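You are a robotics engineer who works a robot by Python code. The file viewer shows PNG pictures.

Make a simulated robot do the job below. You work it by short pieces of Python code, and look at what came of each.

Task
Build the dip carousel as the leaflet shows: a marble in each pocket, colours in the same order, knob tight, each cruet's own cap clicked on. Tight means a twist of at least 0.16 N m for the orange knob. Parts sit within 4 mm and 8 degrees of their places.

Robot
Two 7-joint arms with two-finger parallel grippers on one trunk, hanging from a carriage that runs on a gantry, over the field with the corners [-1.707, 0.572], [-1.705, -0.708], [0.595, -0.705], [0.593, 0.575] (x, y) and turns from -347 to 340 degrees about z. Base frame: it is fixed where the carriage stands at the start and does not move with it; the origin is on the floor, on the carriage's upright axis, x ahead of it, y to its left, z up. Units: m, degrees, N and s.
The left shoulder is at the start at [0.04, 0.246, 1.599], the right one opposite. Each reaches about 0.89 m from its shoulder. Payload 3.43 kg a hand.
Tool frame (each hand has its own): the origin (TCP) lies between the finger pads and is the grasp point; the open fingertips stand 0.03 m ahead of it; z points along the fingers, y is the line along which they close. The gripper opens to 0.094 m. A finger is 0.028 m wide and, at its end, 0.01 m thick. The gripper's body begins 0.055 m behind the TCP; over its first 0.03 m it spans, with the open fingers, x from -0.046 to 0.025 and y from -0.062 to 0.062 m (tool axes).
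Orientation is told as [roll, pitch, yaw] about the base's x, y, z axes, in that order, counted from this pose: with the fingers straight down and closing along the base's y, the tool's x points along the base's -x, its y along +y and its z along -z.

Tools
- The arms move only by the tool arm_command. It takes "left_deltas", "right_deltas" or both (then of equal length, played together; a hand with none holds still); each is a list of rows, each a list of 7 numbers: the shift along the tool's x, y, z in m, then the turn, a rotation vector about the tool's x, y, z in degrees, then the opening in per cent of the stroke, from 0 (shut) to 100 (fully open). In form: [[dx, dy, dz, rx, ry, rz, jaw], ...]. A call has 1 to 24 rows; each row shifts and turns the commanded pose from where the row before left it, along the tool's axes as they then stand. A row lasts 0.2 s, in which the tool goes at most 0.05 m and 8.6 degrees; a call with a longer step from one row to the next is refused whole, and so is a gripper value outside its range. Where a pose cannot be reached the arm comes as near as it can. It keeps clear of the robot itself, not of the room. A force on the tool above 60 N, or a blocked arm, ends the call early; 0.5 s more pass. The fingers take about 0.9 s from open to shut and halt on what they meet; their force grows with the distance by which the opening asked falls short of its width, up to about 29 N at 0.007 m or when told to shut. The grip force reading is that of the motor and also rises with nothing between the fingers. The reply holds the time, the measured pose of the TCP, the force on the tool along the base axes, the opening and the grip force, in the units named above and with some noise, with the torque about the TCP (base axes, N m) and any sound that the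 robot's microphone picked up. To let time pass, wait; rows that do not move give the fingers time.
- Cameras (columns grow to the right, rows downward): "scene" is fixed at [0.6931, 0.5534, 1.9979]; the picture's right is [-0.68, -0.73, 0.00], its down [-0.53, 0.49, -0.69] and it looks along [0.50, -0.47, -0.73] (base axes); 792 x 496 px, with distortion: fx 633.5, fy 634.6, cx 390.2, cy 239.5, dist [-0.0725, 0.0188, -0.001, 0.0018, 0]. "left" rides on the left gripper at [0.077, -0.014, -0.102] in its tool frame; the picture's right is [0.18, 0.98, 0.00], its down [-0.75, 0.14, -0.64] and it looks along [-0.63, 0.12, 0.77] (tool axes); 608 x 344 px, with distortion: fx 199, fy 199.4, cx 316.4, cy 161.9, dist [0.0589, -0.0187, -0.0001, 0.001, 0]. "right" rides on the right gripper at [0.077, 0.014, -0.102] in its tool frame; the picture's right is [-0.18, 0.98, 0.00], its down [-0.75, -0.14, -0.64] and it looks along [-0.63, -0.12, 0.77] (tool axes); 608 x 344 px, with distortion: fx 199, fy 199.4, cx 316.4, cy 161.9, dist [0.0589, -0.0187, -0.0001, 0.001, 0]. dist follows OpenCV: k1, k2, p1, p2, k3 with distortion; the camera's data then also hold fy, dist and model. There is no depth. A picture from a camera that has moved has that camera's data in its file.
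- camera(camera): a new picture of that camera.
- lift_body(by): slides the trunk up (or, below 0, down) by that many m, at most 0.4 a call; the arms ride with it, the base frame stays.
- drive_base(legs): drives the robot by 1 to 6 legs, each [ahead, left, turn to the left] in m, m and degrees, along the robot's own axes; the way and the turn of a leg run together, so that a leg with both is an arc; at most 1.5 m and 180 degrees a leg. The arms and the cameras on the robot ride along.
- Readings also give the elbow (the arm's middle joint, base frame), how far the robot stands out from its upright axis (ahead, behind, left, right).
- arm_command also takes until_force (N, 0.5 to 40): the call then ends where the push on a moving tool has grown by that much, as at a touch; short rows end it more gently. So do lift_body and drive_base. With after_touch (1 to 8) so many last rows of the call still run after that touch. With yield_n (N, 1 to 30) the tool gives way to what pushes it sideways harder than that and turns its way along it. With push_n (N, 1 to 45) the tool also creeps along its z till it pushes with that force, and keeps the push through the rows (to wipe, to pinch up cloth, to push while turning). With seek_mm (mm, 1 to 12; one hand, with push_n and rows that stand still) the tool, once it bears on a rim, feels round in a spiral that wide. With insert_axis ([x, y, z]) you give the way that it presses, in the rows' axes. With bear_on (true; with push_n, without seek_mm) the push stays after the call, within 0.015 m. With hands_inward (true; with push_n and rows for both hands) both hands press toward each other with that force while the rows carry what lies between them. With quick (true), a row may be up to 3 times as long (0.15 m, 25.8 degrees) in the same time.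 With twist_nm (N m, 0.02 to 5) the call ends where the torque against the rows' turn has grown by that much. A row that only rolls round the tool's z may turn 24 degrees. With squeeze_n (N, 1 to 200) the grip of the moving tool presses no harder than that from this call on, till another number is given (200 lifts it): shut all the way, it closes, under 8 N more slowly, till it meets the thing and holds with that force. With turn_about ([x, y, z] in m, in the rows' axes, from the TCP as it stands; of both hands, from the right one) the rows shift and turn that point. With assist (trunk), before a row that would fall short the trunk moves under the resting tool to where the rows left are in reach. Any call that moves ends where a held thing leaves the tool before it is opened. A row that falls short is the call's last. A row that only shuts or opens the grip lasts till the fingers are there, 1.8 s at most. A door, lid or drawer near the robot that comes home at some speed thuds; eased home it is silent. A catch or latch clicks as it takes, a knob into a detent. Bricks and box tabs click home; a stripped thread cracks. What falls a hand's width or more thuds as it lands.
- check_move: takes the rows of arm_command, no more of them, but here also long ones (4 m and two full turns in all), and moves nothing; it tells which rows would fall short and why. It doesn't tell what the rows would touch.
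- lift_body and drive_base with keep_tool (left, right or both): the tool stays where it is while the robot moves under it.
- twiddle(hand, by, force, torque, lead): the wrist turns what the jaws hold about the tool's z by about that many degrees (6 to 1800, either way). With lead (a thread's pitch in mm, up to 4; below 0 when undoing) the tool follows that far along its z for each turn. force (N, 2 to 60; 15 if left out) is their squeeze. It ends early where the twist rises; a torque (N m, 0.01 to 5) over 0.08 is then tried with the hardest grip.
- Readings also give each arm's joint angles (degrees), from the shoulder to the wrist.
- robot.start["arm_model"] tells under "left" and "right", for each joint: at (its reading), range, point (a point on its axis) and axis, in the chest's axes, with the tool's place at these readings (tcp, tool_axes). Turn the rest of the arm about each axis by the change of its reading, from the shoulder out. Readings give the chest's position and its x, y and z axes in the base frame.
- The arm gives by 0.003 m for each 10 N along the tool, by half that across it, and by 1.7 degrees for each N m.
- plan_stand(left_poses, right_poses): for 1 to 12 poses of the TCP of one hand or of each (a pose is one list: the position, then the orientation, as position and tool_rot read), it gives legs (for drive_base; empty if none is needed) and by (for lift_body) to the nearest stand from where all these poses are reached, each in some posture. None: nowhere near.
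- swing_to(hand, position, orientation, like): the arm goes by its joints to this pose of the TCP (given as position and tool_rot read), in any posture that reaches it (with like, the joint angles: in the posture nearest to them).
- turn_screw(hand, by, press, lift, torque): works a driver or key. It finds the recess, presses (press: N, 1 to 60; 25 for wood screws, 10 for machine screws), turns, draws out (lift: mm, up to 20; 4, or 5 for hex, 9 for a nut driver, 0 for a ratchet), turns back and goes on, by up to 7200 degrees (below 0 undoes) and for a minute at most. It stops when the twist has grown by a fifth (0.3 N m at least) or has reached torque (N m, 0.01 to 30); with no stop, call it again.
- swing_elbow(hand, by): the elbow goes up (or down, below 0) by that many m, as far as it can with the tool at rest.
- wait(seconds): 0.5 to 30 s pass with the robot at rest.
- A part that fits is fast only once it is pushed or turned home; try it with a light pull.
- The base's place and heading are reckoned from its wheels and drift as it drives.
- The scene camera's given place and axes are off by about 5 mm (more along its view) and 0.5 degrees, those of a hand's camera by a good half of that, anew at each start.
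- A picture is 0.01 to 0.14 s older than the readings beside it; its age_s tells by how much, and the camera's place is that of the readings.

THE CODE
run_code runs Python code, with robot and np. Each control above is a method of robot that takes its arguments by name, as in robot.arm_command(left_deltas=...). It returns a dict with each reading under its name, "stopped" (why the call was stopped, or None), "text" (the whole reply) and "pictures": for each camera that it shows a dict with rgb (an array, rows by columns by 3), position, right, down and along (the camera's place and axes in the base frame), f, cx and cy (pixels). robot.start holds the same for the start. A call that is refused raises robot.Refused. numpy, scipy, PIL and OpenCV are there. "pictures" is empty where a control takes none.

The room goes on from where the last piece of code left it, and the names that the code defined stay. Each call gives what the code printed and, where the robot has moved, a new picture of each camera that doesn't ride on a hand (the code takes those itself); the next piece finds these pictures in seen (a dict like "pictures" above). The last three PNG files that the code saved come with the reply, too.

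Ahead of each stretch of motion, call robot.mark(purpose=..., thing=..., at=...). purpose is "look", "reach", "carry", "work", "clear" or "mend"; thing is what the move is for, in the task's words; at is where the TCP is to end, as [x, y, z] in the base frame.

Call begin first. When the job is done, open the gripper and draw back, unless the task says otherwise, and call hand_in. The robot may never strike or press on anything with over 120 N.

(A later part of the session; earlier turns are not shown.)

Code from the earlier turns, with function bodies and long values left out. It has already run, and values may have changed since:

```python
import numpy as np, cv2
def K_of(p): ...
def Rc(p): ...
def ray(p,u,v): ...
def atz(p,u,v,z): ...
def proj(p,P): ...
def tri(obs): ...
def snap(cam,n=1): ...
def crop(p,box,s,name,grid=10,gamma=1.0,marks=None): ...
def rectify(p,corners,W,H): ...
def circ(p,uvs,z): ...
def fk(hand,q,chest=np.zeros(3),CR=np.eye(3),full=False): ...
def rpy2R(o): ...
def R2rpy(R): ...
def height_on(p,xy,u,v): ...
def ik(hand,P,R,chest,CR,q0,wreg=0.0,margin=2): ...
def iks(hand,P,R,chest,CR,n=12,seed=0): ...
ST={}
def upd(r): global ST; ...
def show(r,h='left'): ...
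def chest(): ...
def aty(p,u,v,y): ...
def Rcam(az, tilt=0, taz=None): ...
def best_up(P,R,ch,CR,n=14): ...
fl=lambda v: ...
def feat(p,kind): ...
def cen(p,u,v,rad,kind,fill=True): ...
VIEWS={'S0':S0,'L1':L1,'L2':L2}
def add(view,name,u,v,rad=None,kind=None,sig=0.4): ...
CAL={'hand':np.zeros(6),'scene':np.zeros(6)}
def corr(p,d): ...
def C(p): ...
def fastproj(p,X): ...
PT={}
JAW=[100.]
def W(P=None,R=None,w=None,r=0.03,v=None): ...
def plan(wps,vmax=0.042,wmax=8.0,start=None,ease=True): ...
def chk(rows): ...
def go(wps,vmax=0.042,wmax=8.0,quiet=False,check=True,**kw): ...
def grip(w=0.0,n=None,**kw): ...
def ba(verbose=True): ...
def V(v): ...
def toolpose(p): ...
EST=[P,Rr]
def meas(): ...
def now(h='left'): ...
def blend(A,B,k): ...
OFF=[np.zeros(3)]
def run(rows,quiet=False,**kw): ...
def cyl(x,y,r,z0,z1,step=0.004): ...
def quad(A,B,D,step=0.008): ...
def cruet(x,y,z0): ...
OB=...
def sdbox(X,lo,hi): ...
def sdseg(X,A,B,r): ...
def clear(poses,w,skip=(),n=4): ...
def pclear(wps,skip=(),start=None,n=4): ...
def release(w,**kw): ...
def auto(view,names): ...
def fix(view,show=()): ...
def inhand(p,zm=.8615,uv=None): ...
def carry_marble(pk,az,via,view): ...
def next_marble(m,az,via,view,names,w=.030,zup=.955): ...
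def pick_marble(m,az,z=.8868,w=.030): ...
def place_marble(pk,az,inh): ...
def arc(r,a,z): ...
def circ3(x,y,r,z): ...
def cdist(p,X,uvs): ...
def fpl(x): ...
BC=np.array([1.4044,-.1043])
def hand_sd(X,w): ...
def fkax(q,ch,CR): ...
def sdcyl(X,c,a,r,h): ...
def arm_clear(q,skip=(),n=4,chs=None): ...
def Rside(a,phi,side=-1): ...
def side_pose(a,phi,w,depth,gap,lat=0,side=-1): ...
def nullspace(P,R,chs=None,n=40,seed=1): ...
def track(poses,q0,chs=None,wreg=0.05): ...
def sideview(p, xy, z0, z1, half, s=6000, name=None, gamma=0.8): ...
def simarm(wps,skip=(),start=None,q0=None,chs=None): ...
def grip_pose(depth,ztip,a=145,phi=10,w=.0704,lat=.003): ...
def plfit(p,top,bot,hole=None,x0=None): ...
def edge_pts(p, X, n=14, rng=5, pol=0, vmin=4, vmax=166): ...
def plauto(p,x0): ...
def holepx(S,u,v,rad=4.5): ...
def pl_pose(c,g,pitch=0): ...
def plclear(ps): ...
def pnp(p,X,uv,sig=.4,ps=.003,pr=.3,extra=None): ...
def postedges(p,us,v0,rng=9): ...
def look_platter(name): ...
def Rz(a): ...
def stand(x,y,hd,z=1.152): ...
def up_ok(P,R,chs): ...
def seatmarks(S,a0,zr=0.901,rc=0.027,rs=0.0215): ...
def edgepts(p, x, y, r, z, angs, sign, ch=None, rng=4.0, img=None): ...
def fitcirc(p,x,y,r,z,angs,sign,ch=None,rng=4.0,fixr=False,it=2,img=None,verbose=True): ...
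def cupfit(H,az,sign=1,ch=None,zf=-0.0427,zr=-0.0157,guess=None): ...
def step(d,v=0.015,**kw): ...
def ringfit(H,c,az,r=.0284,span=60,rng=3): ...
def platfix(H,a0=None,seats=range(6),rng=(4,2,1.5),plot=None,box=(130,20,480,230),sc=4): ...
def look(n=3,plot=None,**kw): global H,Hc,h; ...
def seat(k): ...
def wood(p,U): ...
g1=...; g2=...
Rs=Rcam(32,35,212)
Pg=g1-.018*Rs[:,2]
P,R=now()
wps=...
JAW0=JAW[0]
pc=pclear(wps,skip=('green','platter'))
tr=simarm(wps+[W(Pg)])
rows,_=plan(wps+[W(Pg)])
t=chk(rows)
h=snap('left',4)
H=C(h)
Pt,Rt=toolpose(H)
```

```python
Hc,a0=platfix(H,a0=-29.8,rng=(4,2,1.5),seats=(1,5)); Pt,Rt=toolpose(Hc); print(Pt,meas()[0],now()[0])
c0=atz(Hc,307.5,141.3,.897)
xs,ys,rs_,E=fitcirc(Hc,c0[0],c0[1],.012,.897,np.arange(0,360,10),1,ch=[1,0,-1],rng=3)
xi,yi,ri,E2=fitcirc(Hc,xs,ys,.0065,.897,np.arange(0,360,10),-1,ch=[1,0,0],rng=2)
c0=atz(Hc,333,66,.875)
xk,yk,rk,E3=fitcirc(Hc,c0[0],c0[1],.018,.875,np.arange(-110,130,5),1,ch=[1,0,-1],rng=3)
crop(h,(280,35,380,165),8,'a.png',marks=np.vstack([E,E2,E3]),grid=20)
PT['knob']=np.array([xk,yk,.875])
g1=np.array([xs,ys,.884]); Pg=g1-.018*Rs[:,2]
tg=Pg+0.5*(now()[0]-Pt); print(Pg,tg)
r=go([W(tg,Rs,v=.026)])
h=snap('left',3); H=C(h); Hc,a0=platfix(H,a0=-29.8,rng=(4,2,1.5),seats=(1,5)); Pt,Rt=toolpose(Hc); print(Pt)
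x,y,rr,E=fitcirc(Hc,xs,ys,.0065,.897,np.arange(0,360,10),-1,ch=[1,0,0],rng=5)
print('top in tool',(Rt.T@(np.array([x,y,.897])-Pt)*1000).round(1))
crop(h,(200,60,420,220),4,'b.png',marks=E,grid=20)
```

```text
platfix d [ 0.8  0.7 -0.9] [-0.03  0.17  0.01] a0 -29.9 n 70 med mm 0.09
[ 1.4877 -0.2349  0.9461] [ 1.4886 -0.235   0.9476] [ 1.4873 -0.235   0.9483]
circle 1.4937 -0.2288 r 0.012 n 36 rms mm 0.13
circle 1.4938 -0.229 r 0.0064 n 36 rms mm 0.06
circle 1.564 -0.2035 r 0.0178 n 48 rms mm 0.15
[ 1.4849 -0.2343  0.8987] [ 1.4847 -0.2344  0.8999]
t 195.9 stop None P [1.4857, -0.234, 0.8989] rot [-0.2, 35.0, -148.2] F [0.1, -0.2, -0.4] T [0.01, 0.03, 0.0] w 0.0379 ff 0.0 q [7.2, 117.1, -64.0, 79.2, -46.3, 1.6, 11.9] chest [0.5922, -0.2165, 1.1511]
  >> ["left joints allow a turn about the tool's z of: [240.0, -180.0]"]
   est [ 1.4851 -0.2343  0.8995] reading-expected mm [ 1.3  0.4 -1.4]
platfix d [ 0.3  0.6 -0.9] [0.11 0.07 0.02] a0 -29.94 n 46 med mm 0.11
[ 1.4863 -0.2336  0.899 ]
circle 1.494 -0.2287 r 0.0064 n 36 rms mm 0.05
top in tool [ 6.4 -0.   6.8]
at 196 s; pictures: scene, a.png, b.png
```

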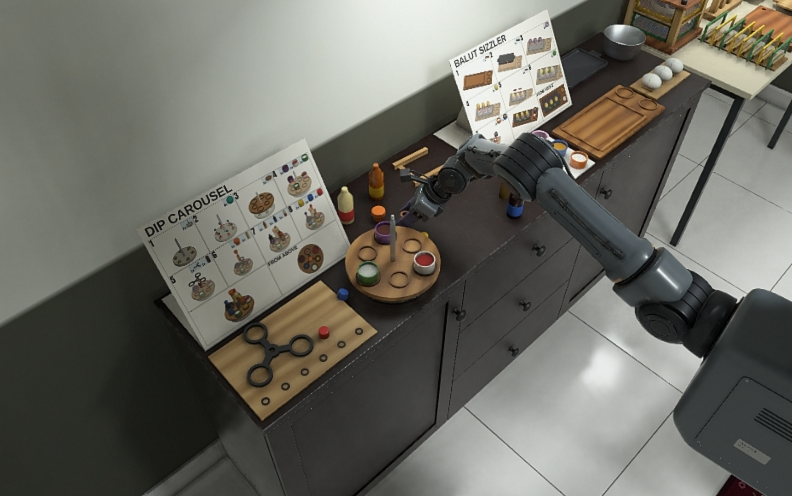

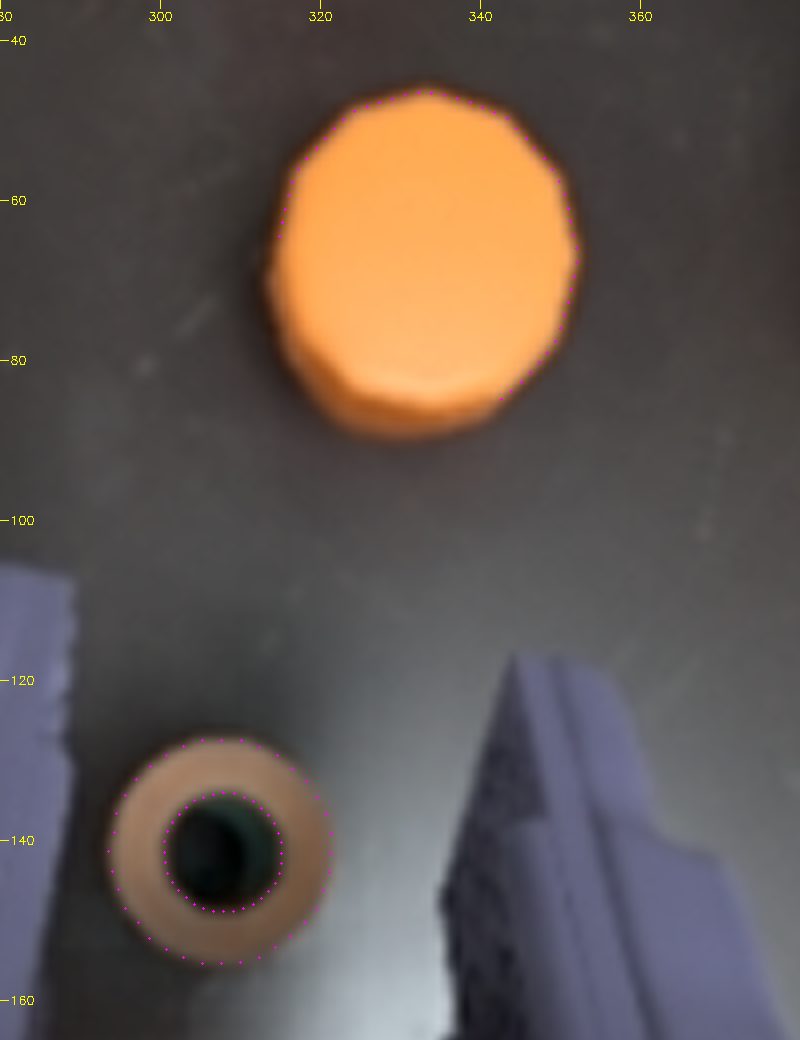

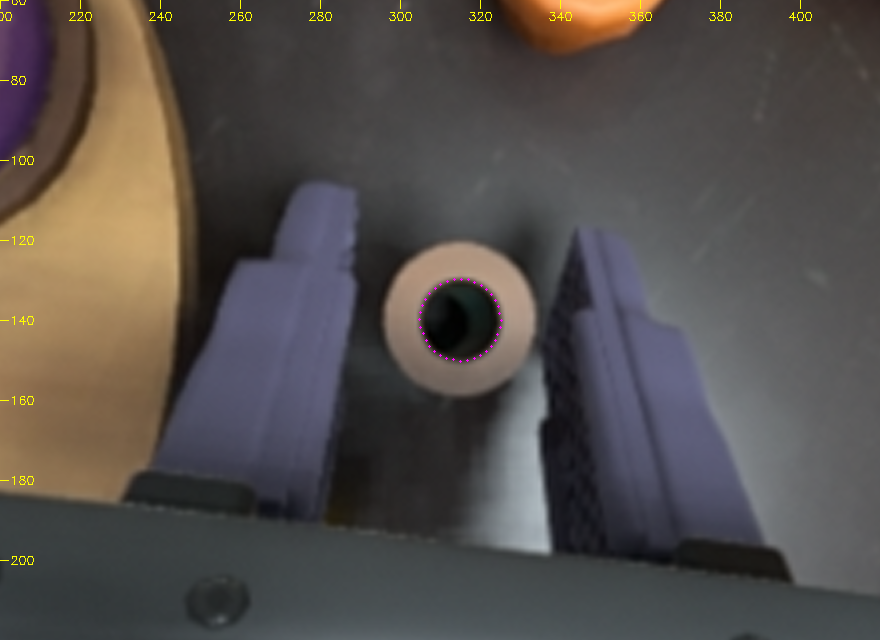

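```python
r=grip(0,12,quiet=True); print(ST['left_gripper_width'],ST['left_finger_force'],meas()[0],R2rpy(meas()[1]))
assert .019<ST['left_gripper_width']<.026
h=snap('left',3); H=C(h); Hc,a0=platfix(H,a0=-29.8,rng=(4,2,1.5),seats=(1,5)); Pt,Rt=toolpose(Hc)
x,y,rr,E=fitcirc(Hc,xs,ys,.0064,.897,np.arange(0,360,10),-1,ch=[1,0,0],rng=4)
spTop=Rt.T@(np.array([x,y,.897])-Pt); spAx=Rt.T@np.array([0,0,1.]); print('top in tool',spTop*1000,spAx)
Rp=Rcam(20,35,200)
def sp_tcp(zbot,R): return np.array([BC[0],BC[1],zbot+.05])-R@spTop
P,R=now()
wps=[W(P+[0,-.002,.07],r=.04),W((1.445,-.175,1.115),Rcam(24,35,204),r=.05),W(sp_tcp(1.066,Rp),Rp,r=.012),W(sp_tcp(1.046,Rp),v=.014)]
pc=pclear(wps,skip=('brown',)); print(pc); tr=simarm(wps+[W(sp_tcp(.897,Rp))],skip=('brown',))
rows,ps=plan(wps+[W(sp_tcp(.897,Rp))],vmax=.036); t=chk(rows); print(len(rows),t)
_,ps=plan(wps,.008); B=np.array([p+R_@(spTop-.05*spAx) for p,R_ in ps]); d=np.hypot(B[:,0]-BC[0],B[:,1]-BC[1]); print('lowest foot within 35 mm of post',B[d<.035,2].min())
assert 'every row' in t
robot.mark(purpose='carry',thing='brown spacer',at=fl(sp_tcp(.897,Rp)))
r=go(wps,vmax=.036)
Pt,Rt=look(n=5,plot='a.png',box=(160,30,470,220))
crop(h,(285,110,345,170),14,'b.png',grid=10,gamma=.6,marks=fastproj(Hc,np.vstack([circ3(*BC[:2],.0035,1.039)[::40],circ3(*BC[:2],.006,1.024)[::40]])))
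```

```text
0.0235 11.0 [ 1.4857 -0.2339  0.8988] [  -0.2   35.  -148.2]
platfix d [ 0.2  0.5 -0.8] [0.1  0.06 0.02] a0 -29.91 n 46 med mm 0.09
circle 1.494 -0.2286 r 0.0064 n 36 rms mm 0.07
top in tool [6.3531 0.0182 6.703 ] [ 0.5688  0.0005 -0.8225]
[(0.0246, 'post', 'tip', 27), (0.0267, 'platter', 'finger', 0), (0.0358, 'yelcap', 'finger', 0), (0.0366, 'knob', 'tip', 0)]
arm (0.092, 'post', 'j6', 20) max err 0.0 end q [ 71. 142. -88. 103. -63. -20. -24.]
16 every row is in reach
lowest foot within 35 mm of post 1.0460008657803408
t 199.9 stop None P [1.3956, -0.1062, 1.0971] rot [0.0, 35.0, -160.1] F [0.1, 0.3, -0.7] T [0.0, 0.0, 0.0] w 0.0236 ff 11.0 q [60.0, 146.7, -65.9, 99.3, -76.2, -6.0, -25.7] chest [0.5923, -0.2179, 1.1534]
  >> ["left joints allow a turn about the tool's z of: [140.0, -200.0]"]
   est [ 1.3959 -0.107   1.0975] reading-expected mm [ 0.   1.2 -1.1]
platfix d [-0.9 -0.3 -0.5] [ 0.3  -0.13  0.  ] a0 -29.59 n 78 med mm 0.19
tool [ 1.3951 -0.1055  1.0958] [   0.4   34.6 -159.5] minus reading [-0.5  0.7 -1.3]
at 200 s; pictures: scene, a.png, b.png
```

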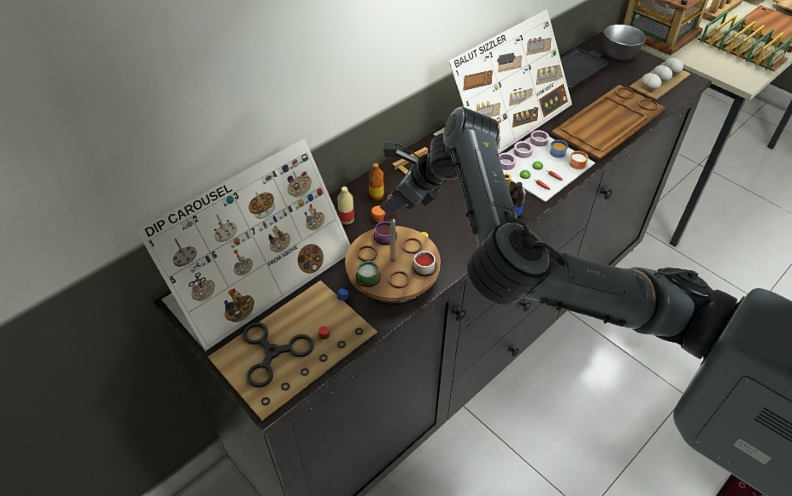

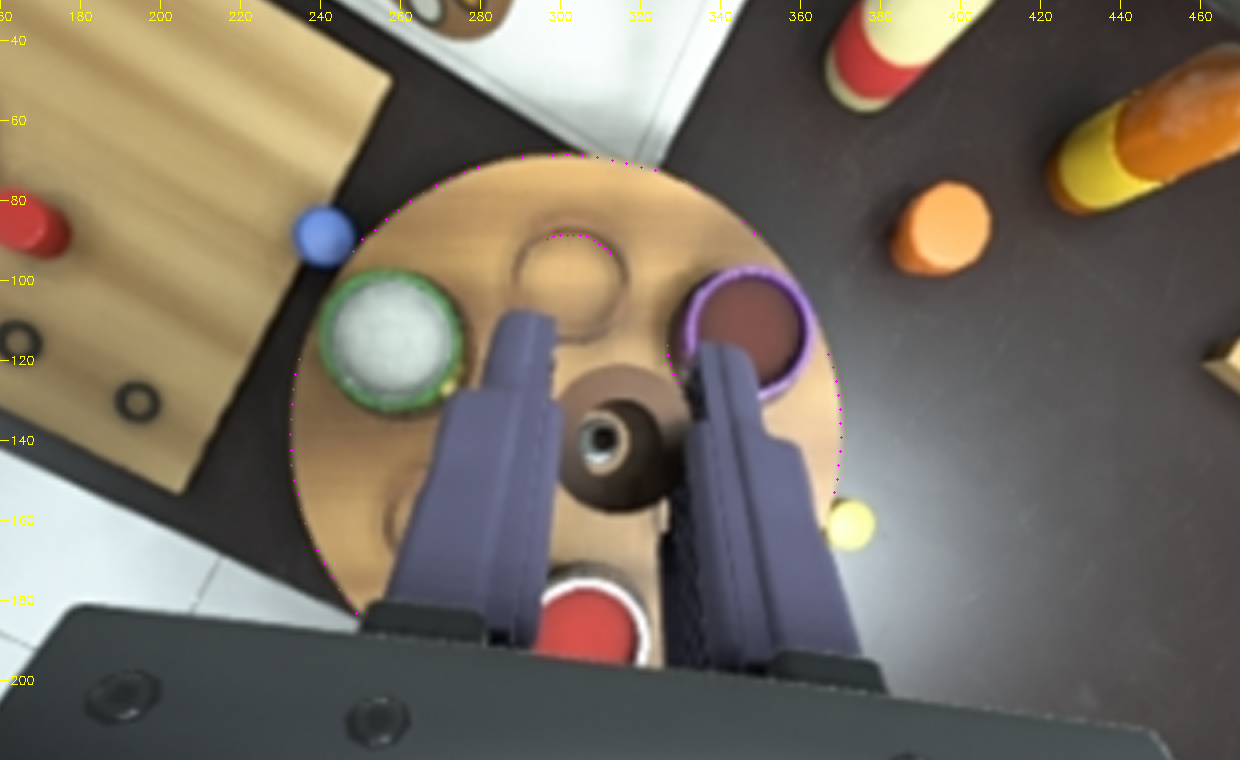

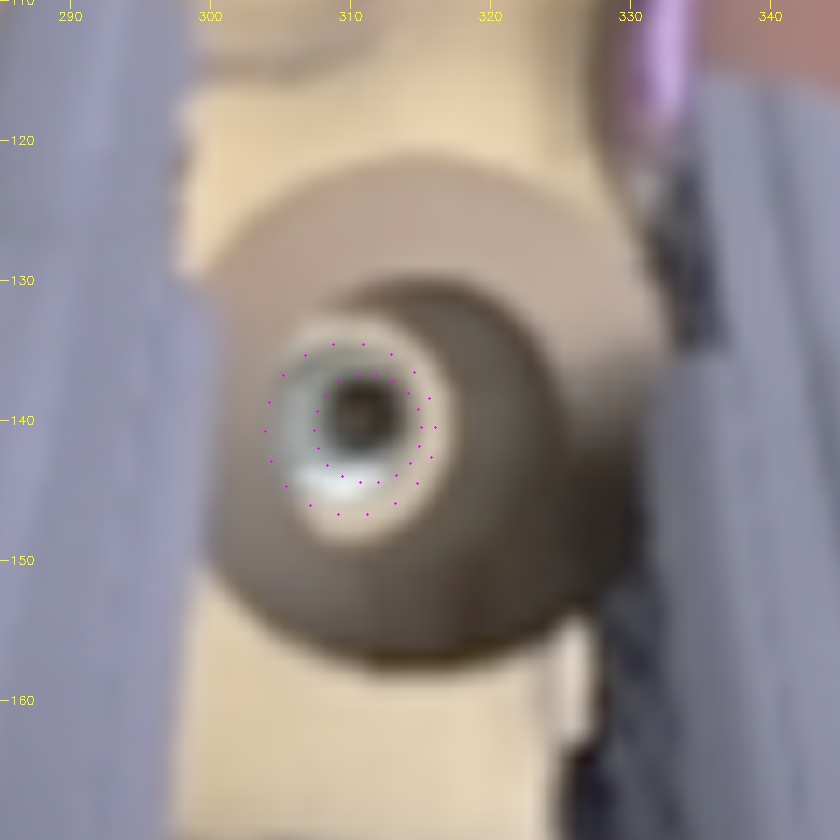

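```python
zb=(Pt+Rt@(spTop-.05*spAx))[2]; print('foot z',zb, 'foot by grip',Pt+Rt@(spTop-.05*spAx), ST['left_elbow'])
c0=atz(Hc,309.3,140.6,zb)
b=fitcirc(Hc,c0[0],c0[1],.0064,zb,np.arange(-170,40,10),1,rng=2,fixr=True)
tp=fitcirc(Hc,*(Pt+Rt@spTop)[:2],.0064,zb+.05,np.arange(-100,60,10),-1,rng=2,fixr=True)
u,v,rr=cen(h,310.6,139.7,4.5,'dark'); st=atz(Hc,u,v,1.039); print('stud',u,v,st)
c0=atz(Hc,309.8,140,1.024)
sh=fitcirc(Hc,c0[0],c0[1],.006,1.024,np.arange(-200,50,10),-1,ch=[1,0,-1],rng=2,fixr=True)
print('stud - foot',(st[:2]-b[:2])*1000,'shoulder - foot',(np.array(sh[:2])-b[:2])*1000,'top - foot',(np.array(tp[:2])-b[:2])*1000)
crop(h,(295,120,335,160),20,'b.png',grid=10,gamma=.8,marks=np.vstack([b[3],sh[3],tp[3],[[u,v]]]))
```

```text
foot z 1.0439251540320962 foot by grip [ 1.4036 -0.1027  1.0439] [1.0242, 0.0154, 1.2967]
circle 1.4038 -0.1029 r 0.0064 n 21 rms mm 0.32
circle 1.4037 -0.1025 r 0.0064 n 16 rms mm 0.1
stud 310.9531493161499 139.53728952365117 [ 1.4051 -0.1036  1.039 ]
circle 1.4044 -0.1026 r 0.006 n 25 rms mm 0.51
stud - foot [ 1.3651 -0.6572] shoulder - foot [0.6364 0.3138] top - foot [-0.0671  0.4282]
at 200 s; pictures: b.png
```

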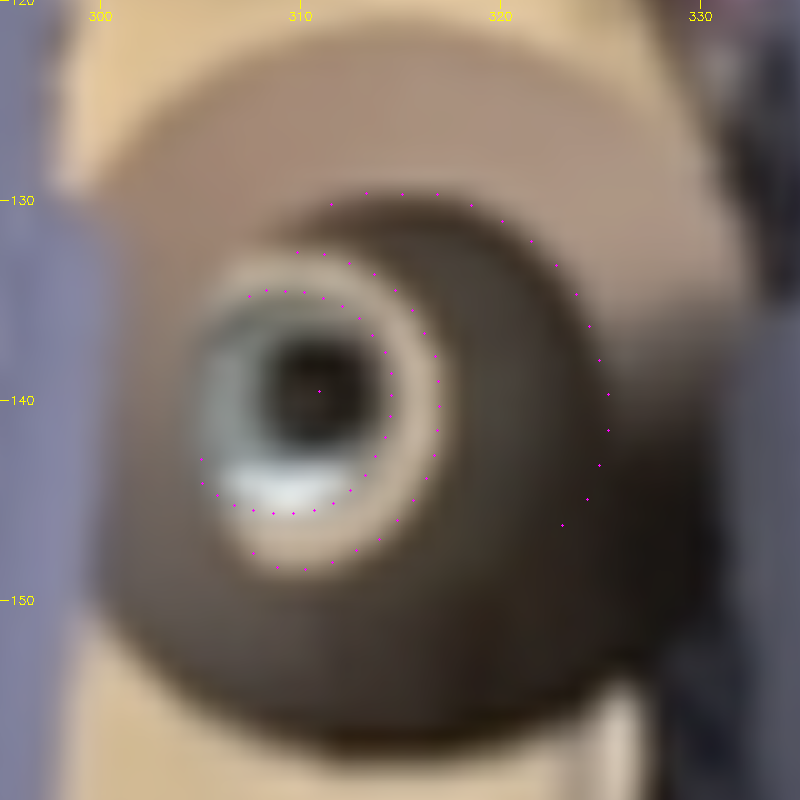

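```python
P,R=now(); z0=meas()[0][2]
r=go([W(P+[.001,-.0003,-.008],v=.005,r=0.001),W(P+[.001,-.0003,-.032],v=.004)],check=False,until_force=4.5)
print('dropped',z0-meas()[0][2])
Pt,Rt=look(n=5); print('foot',Pt+Rt@(spTop-.05*spAx))
crop(h,(295,120,335,160),16,'b.png',grid=10,gamma=.7)
```

```text
t 201.9 stop None P [1.3943, -0.108, 1.0649] rot [0.0, 35.1, -160.0] F [0.5, 0.8, 0.4] T [-0.03, 0.02, -0.01] w 0.0236 ff 11.2 q [62.1, 146.0, -70.2, 101.1, -73.6, -8.8, -24.6] chest [0.5924, -0.2181, 1.1534]
  >> ["left joints allow a turn about the tool's z of: [140.0, -200.0]"]
   est [ 1.3962 -0.1075  1.0652] reading-expected mm [-2.3 -0.7 -1. ]
dropped 0.032200000000000006
platfix d [-1.1 -1.  -1.1] [ 0.27 -0.37  0.  ] a0 -29.47 n 87 med mm 0.14
tool [ 1.3952 -0.1055  1.066 ] [   0.7   34.8 -159.3] minus reading [0.9 2.5 1.1]
foot [ 1.4039 -0.1028  1.0141]
at 202 s; pictures: scene, b.png
```

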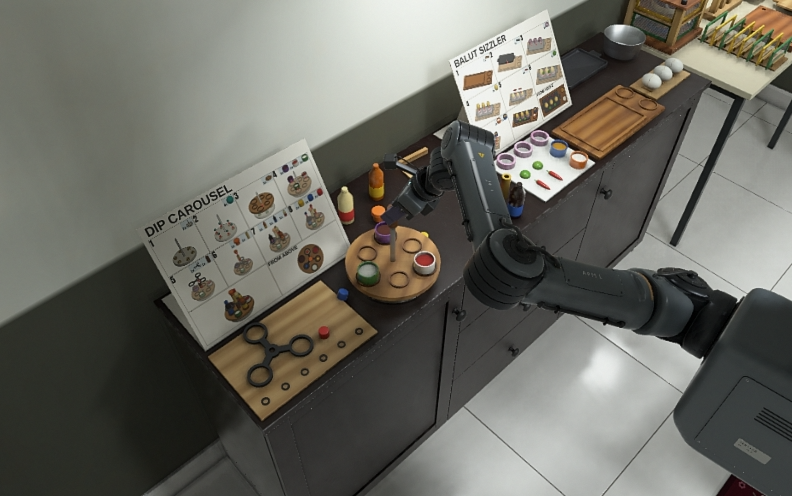

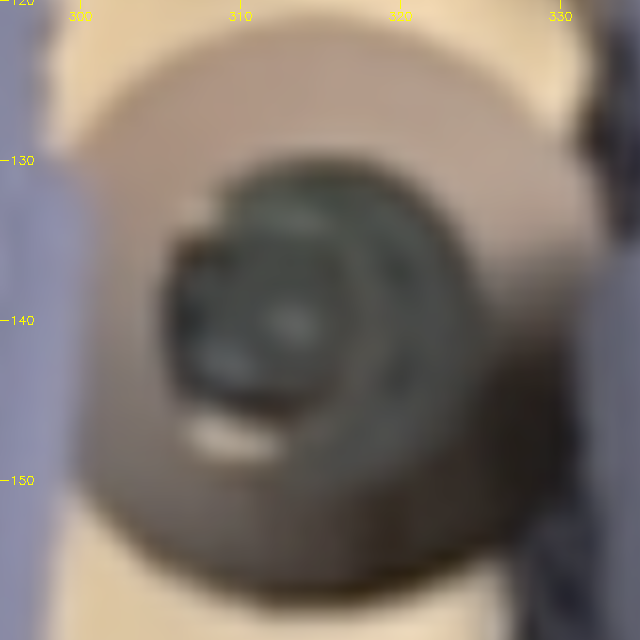

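```python
P,R=now()
r=go([W(P+[0,0,-.108],v=.016)],yield_n=2)
Pt,Rt=look(n=3); print('foot',Pt+Rt@(spTop-.05*spAx))
left=meas()[0][2]-(0.8988+.05); print('left',left)
if not r['stopped'] and left<.015:
    P,R=now(); r=go([W(P+[0,0,-left-.0015],v=.003)],check=False,until_force=4.5)
    Pt,Rt=look(n=3,plot='a.png',box=(160,30,470,220)); print('foot',Pt+Rt@(spTop-.05*spAx))
```

```text
t 203.9 stop None P [1.3957, -0.1083, 0.9584] rot [0.0, 35.0, -159.9] F [1.0, 0.7, -1.8] T [0.04, 0.0, -0.01] w 0.0236 ff 11.5 q [68.5, 142.8, -86.9, 103.8, -62.4, -18.4, -23.3] chest [0.5924, -0.2181, 1.1534]
  >> ["left joints allow a turn about the tool's z of: [210.0, -200.0]"]
   est [ 1.396  -0.1083  0.958 ] reading-expected mm [-0.2 -0.8  0.8]
platfix d [ 0.9  0.9 -2.1] [-0.04  0.06  0.  ] a0 -29.66 n 115 med mm 0.1
tool [ 1.3947 -0.1075  0.9572] [   0.1   35.1 -159.6] minus reading [-1.   0.8 -1.2]
foot [ 1.4035 -0.1043  0.9053]
left 0.009599999999999942
t 205.6 stop stopped in row 5 (left hand): the force on the tool changed by as much as was asked; the commanded pose now lies on the row's line, as far along as the tool got P [1.3948, -0.108, 0.9478] rot [0.0, 35.0, -159.9] F [1.9, -1.0, 0.8] T [-0.01, -0.01, -0.05] w 0.0236 ff 11.1 q [68.9, 142.7, -88.4, 103.9, -61.2, -19.0, -23.5] chest [0.5927, -0.2183, 1.1534]
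  >> ["left joints allow a turn about the tool's z of: [210.0, -200.0]", "stopped in row 5 (left hand): the force on the tool changed by as much as was asked; the commanded pose now lies on the row's line, as far along as the tool got"]
   est [ 1.3951 -0.108   0.9474] reading-expected mm [-0.9  0.3  0.5]
platfix d [-0.8  2.1 -0.3] [-0.11  0.04 -0.01] a0 -29.64 n 110 med mm 0.15
tool [ 1.3947 -0.1068  0.9486] [   0.2   35.  -159.6] minus reading [-0.1  1.2  0.8]
foot [ 1.4035 -0.1037  0.8968]
at 206 s; pictures: scene, a.png
```

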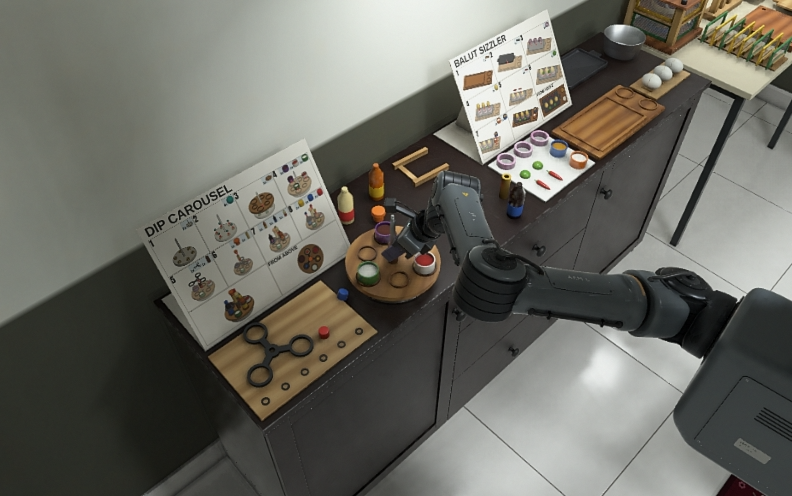

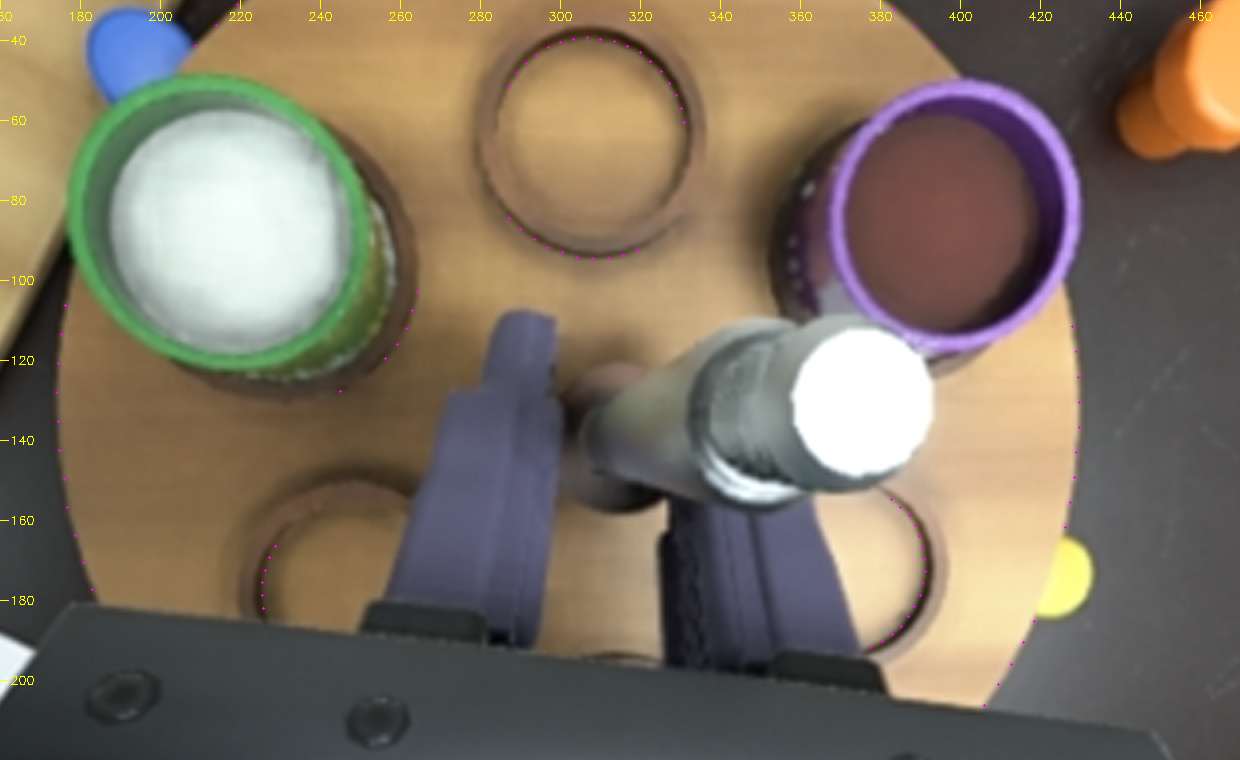

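```python
OB['brown']=cyl(BC[0],BC[1],.012,.897,.947)
for az in(59,):
  for tilt,taz in((0,0),(4,-140),(8,-140)):
    for z in(.886,.93,.97):
        q=up_ok((1.384,.182,z),Rcam(az,tilt,taz),chest()); print(az,tilt,z,None if q is None else q.round(0))
P,R=now(); Rv=Rcam(59)
wps=[W(P-R[:,2]*.045+[0,0,.02],w=.04,r=.03),W((1.325,-.07,1.04),Rcam(30,28,205),.055,r=.05),W((1.36,.11,1.0),Rcam(52,8,215),.07,r=.05),W((1.384,.182,.935),Rv,.074,r=.015),W((1.384,.182,.886))]
JAW0=JAW[0]; JAW[0]=.038/.00094
pc=pclear(wps,skip=('spider',),n=6); print(pc); tr=simarm(wps)
for t in tr[::2]: print(t[0].round(0),round(t[1],1),round(t[2],1))
rows,_=plan(wps); t=chk(rows); print(len(rows),t); JAW[0]=JAW0
sA=snap('scene',6); SA=corr(sA,CAL['scene'])
crop(sA,(235,310,340,395),10,'a.png',gamma=.7)
```

```text
59 0 0.886 None
59 0 0.93 None
59 0 0.97 None
59 4 0.886 [  72.  124. -144.   32.  -41.   57.  -14.]
59 4 0.93 [  60.  127. -140.   40.  -31.   60.   -4.]
59 4 0.97 [  49.  129. -144.   46.   -5.   64.   17.]
59 8 0.886 [  63.  129. -139.   46.  -30.   49.   -3.]
59 8 0.93 [  59.  131. -132.   46.  -37.   51.   -9.]
59 8 0.97 [  46.  131. -141.   52.   -5.   57.   17.]
[(0.007, 'brown', 'tip', 0), (0.0081, 'post', 'tip', 6), (0.0186, 'platter', 'tip', 0), (0.0208, 'green', 'tip', 0), (0.0211, 'purple', 'tip', 0), (0.0277, 'redcap', 'finger', 39)]
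arm (0.1045, 'post', 'j6', 0) max err 21.8 end q [  71.  124. -146.   33.  -37.   61.  -11.]
[ 68. 143. -87. 105. -63. -18. -22.] 0.0 0.0
[ 75. 146. -78. 108. -76. -19. -22.] 0.0 0.0
[ 68. 146. -73. 105. -83. -10. -16.] 13.6 4.1
[ 63. 146. -76.  94. -83.   1. -18.] 21.8 7.3
[ 65. 146. -80.  83. -83.   7. -25.] 16.3 6.3
[ 67. 146. -83.  72. -83.  10. -32.] 7.5 3.2
[ 69. 143. -87.  59. -83.  14. -37.] 0.0 0.0
[  67.  131. -103.   33.  -81.   32.  -47.] 0.1 0.0
[  68.  121. -145.   25.  -50.   69.  -22.] 0.1 0.1
[  69.  124. -146.   33.  -36.   62.   -9.] 4.1 1.8
12 left hand would fall short: row 3, 4, 12 (row 3: joint 2, 5 at its end (1 is at the shoulder); short by 0.027 m and 4.0 degrees; another posture of the arm reaches the last pose; with assist the robot looks for a place from which the rows are in reach)
at 206 s; pictures: scene, a.png
```

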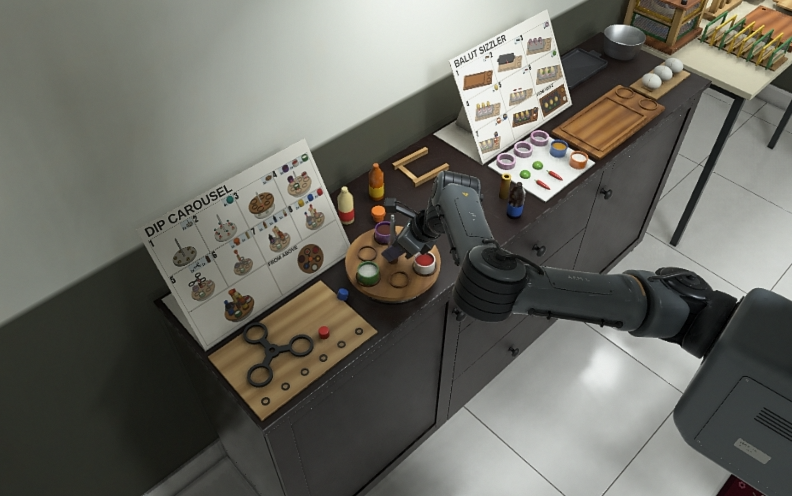

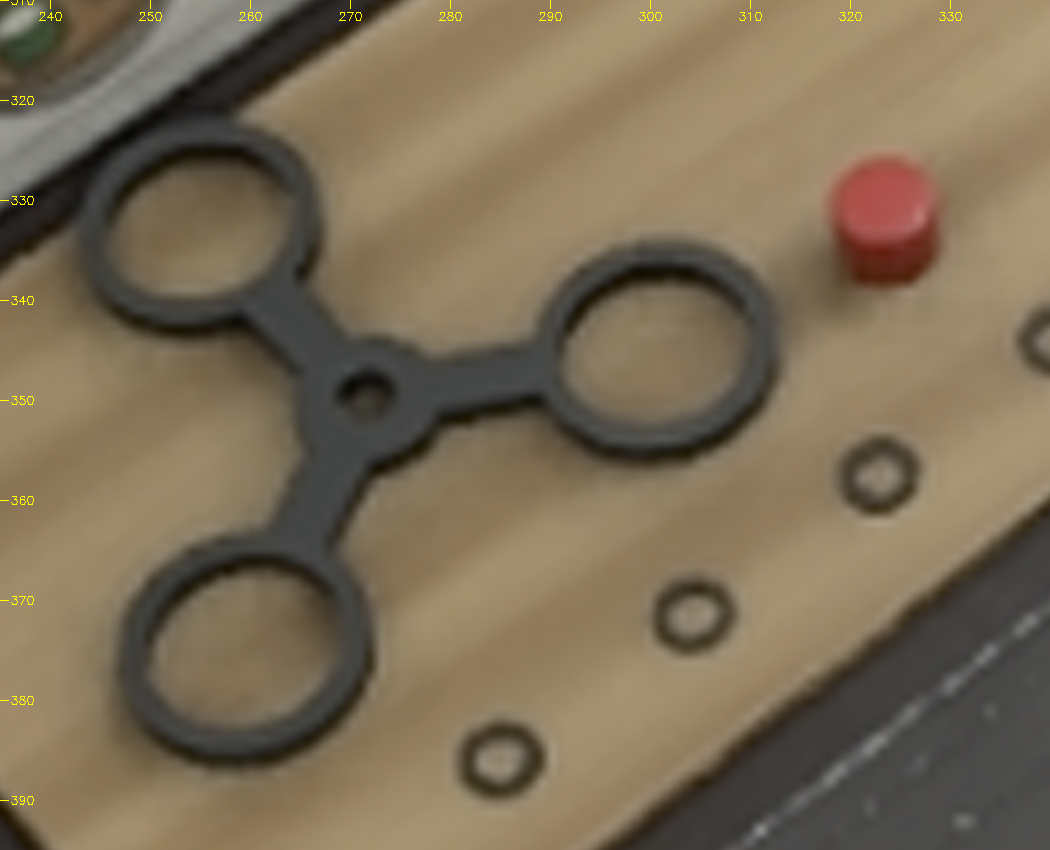

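```python
P,R=now(); u=np.array([np.cos(np.radians(200)),np.sin(np.radians(200)),0])
wps=[W(P+u*.03+[0,0,.018],Rcam(20,30,200),w=.04,r=.02),W((1.335,-.125,1.005),Rcam(5),.07)]
JAW0=JAW[0]; JAW[0]=.038/.00094
pc=pclear(wps,n=6); print(pc); tr=simarm(wps)
for t in tr[::2]: print(t[0].round(0),round(t[1],1),round(t[2],1))
rows,ps=plan(wps); t=chk(rows); print(len(rows),t); JAW[0]=JAW0
print('during drive',clear([(ps[-1][0]+[0,d,0],ps[-1][1]) for d in np.arange(0,.22,.01)],.07))
ch,CR=chest(); cs=(ch+[0,.208,0],CR); st=(ps[-1][0]+[0,.208,0],ps[-1][1])
Rq=Rcam(0,3,180)
w2=[W((1.38,.225,.975),Rq,.09),W((1.385,.235,.887)),W((1.385,.235,.95)),W((1.37,.05,1.09),Rcam(20,3,200)),W((1.378,-.12,1.09),Rcam(30,3,210)),W((1.378,-.12,.98))]
tr=simarm(w2,start=st,q0=tr[-1][0],chs=cs)
for t in tr[::3]: print(t[0].round(0),round(t[1],1),round(t[2],1))
```

```text
[(0.0071, 'brown', 'finger', 0), (0.0132, 'post', 'tip', 0), (0.0141, 'white', 'tip', 4), (0.016, 'platter', 'tip', 0), (0.0203, 'green', 'tip', 0), (0.0219, 'purple', 'tip', 0)]
arm (0.1043, 'post', 'j6', 0) max err 0.0 end q [ 58. 139. -75.  87. -83.  24. -48.]
[ 68. 143. -87. 105. -64. -17. -22.] 0.0 0.0
[ 66. 144. -81. 104. -70.  -5. -25.] 0.0 0.0
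[ 64. 142. -78.  97. -76.   9. -34.] 0.0 0.0
[ 59. 139. -76.  89. -82.  21. -45.] 0.0 0.0
7 every row is in reach
during drive [(0.0366, 'post', 'body', 7), (0.0475, 'brown', 'tip', 7), (0.048, 'white', 'tip', 5), (0.0552, 'green', 'tip', 14)]
arm (0.0993, 'post', 'j6', 31) max err 0.0 end q [ 27. 119. -51.  81. -74.  26.  -0.]
[ 58. 139. -77.  86. -82.  24. -50.] 0.0 0.0
[ 58. 139. -85.  76. -78.  26. -63.] 0.0 0.0
[ 61. 136. -95.  64. -72.  29. -74.] 0.0 0.0
[  65.  134. -101.   62.  -69.   28.  -74.] 0.0 0.0
[ 59. 137. -89.  67. -75.  28. -67.] 0.0 0.0
[ 54. 137. -78.  73. -82.  27. -54.] 0.0 0.0
[ 45. 137. -69.  76. -83.  31. -41.] 0.0 0.0
[ 35. 135. -59.  78. -83.  35. -28.] 0.0 0.0
[ 26. 131. -49.  76. -83.  35. -16.] 0.0 0.0
[ 19. 125. -41.  75. -81.  33.  -7.] 0.0 0.0
[ 26. 120. -50.  80. -75.  27.  -1.] 0.0 0.0
at 206 s; pictures: scene
```

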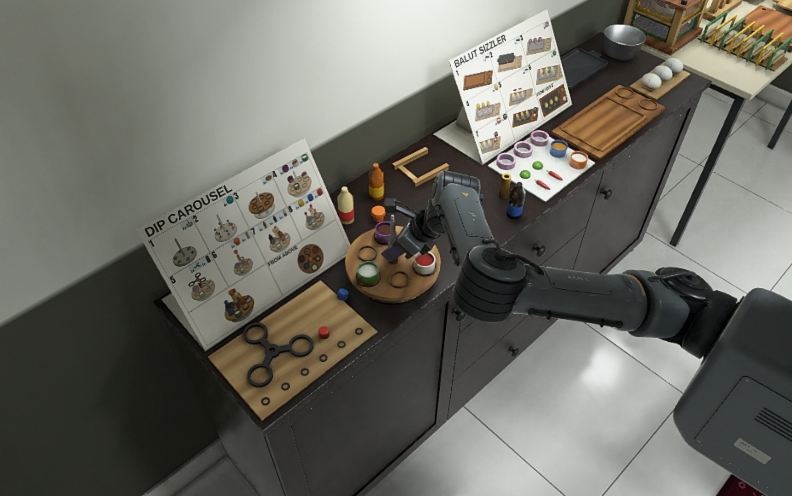

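```python
robot.mark(purpose='clear',thing='brown spacer',at=[1.335,-.125,1.005])
r=release(.038,quiet=True)
P,R=now()
wps=[W(P+u*.026+[0,0,.024],Rcam(20,30,200),w=.04,r=.02),W((1.335,-.125,1.005),Rcam(5),.07)]
r=go(wps,vmax=.032)
robot.mark(purpose='reach',thing='black spider',at=[1.385,.235,.887])
def drive(dy,turn=0,dx=-0.001):
    hd=np.radians(ST['robot x, y, heading'][2]+turn/2)
    leg=[dx*np.cos(hd)+dy*np.sin(hd),-dx*np.sin(hd)+dy*np.cos(hd),turn]
    r=upd(robot.drive_base(legs=[fl(leg)])); show(r); print(r['robot x, y, heading']); M=meas(); EST[:]=[M[0]+OFF[0],M[1]]; return r
r=drive(.208,dx=0)
h=snap('left',4); VIEWS['L36']=h; H=C(h); print(toolpose(H)[0])
crop(h,(0,0,608,344),2.5,'h.png',grid=50,marks=fastproj(H,np.vstack([circ3(*BC[:2],.11,.897)[::10],[PT[n] for n in('redcap','bluecap','o5','o6','o3','spider','c2')]])))
```

```text
t 208.4 stop None P [1.3346, -0.1245, 1.0057] rot [0.1, -0.2, -175.2] F [0.0, 0.5, -0.3] T [-0.01, -0.03, 0.0] w 0.0724 ff 0.0 q [47.3, 141.0, -78.5, 90.0, -71.4, 32.0, -43.5] chest [0.5924, -0.2181, 1.1537]
  >> ["left joints allow a turn about the tool's z of: [200.0, -220.0]"]
   est [ 1.335  -0.1249  1.0051] reading-expected mm [-0.1  0.5  0.3]
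t 210.4 stop None P [1.3369, 0.0799, 1.0066] rot [0.2, -0.2, -175.3] F [0.8, -0.1, -0.5] T [0.01, 0.03, 0.01] w 0.0702 ff 0.0 q [47.3, 141.1, -78.5, 89.9, -71.4, 32.1, -43.6] chest [0.5948, -0.0119, 1.1526]
[0.5936, -0.0176, -84.0]
[1.3379 0.0813 1.0057]
at 210 s; pictures: scene, h.png
```

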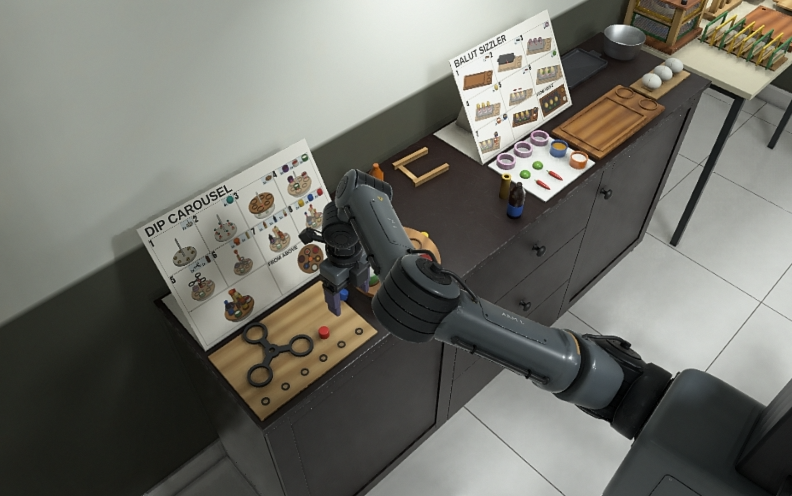

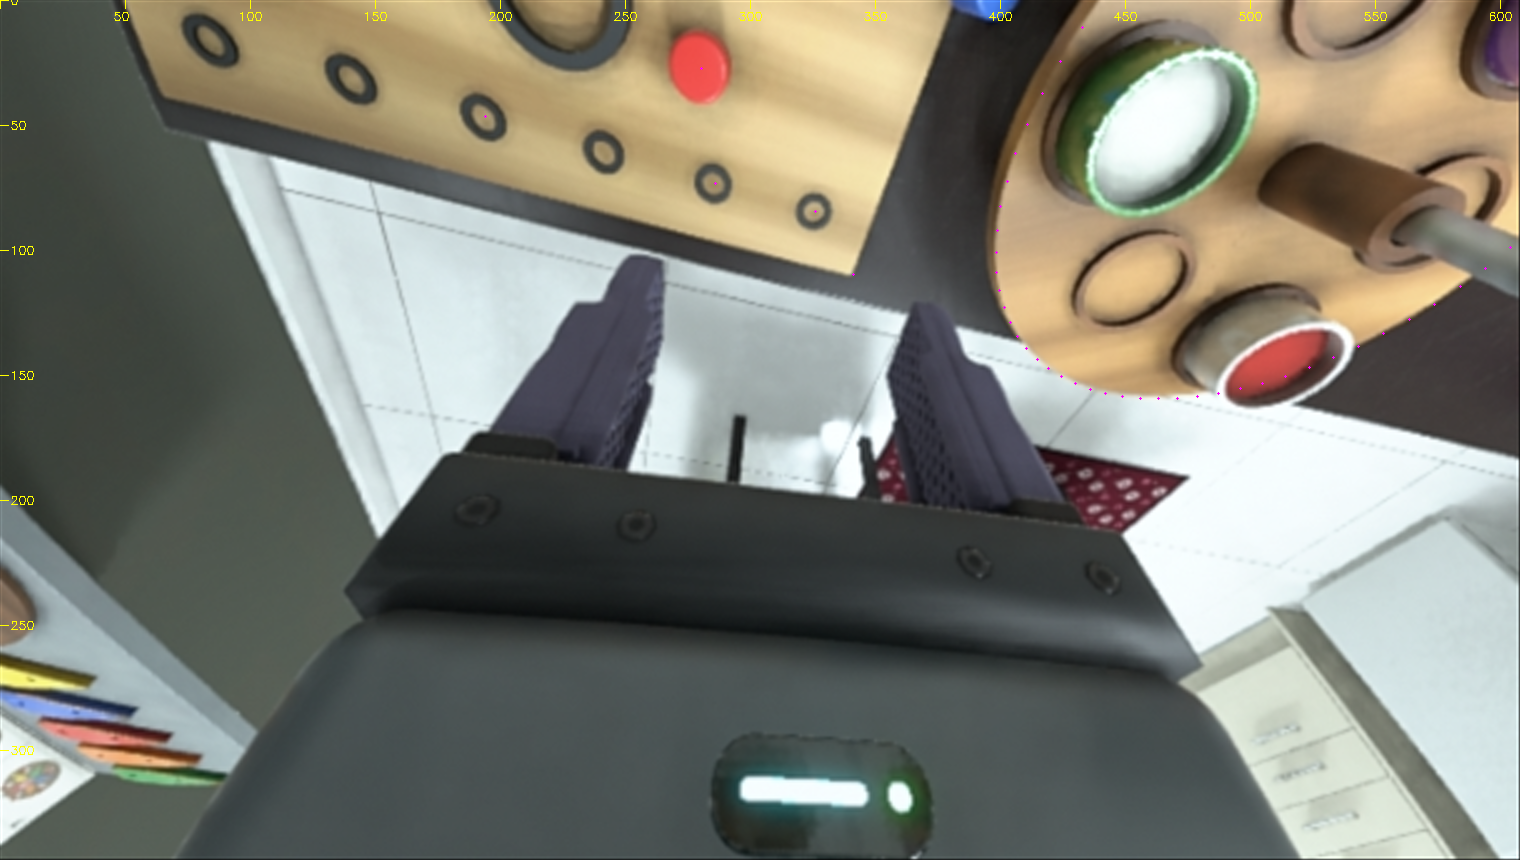

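```python
Rq=Rcam(0,3,180)
wps=[W((1.378,.222,.965),Rq,.09,r=.025),W((1.3825,.2355,.912),v=.026)]
print(pclear(wps)); r=go(wps)
h=snap('left',5); VIEWS['L37']=h; H=C(h); Pt,Rt=toolpose(H); print(Pt)
SPR=[(1.384,.182),(1.383,.2895),(1.4785,.2347)]
crop(h,(150,0,480,200),4.5,'a.png',grid=20,marks=fastproj(H,np.vstack([circ3(x,y,r_,.860)[::24] for x,y in SPR for r_ in(.028,.0215)]+[circ3(1.416,.235,.0065,.86)[::48]])))
```

```text
[(0.0173, 'spider', 'tip', 15), (0.0424, 'redcap', 'tip', 15), (0.0768, 'green', 'tip', 0), (0.0832, 'platter', 'tip', 0)]
t 212.5 stop None P [1.381, 0.237, 0.9121] rot [0.0, 2.9, -179.9] F [0.6, -0.4, -0.7] T [0.03, -0.01, 0.0] w 0.0903 ff 0.1 q [57.1, 135.1, -106.9, 67.4, -55.6, 34.9, -64.9] chest [0.5948, -0.012, 1.1526]
  >> ["left joints allow a turn about the tool's z of: [200.0, -250.0]"]
   est [1.3821 0.2359 0.9119] reading-expected mm [-1.2  1.5 -0.3]
[1.3823 0.2369 0.9105]
at 213 s; pictures: scene, a.png
```

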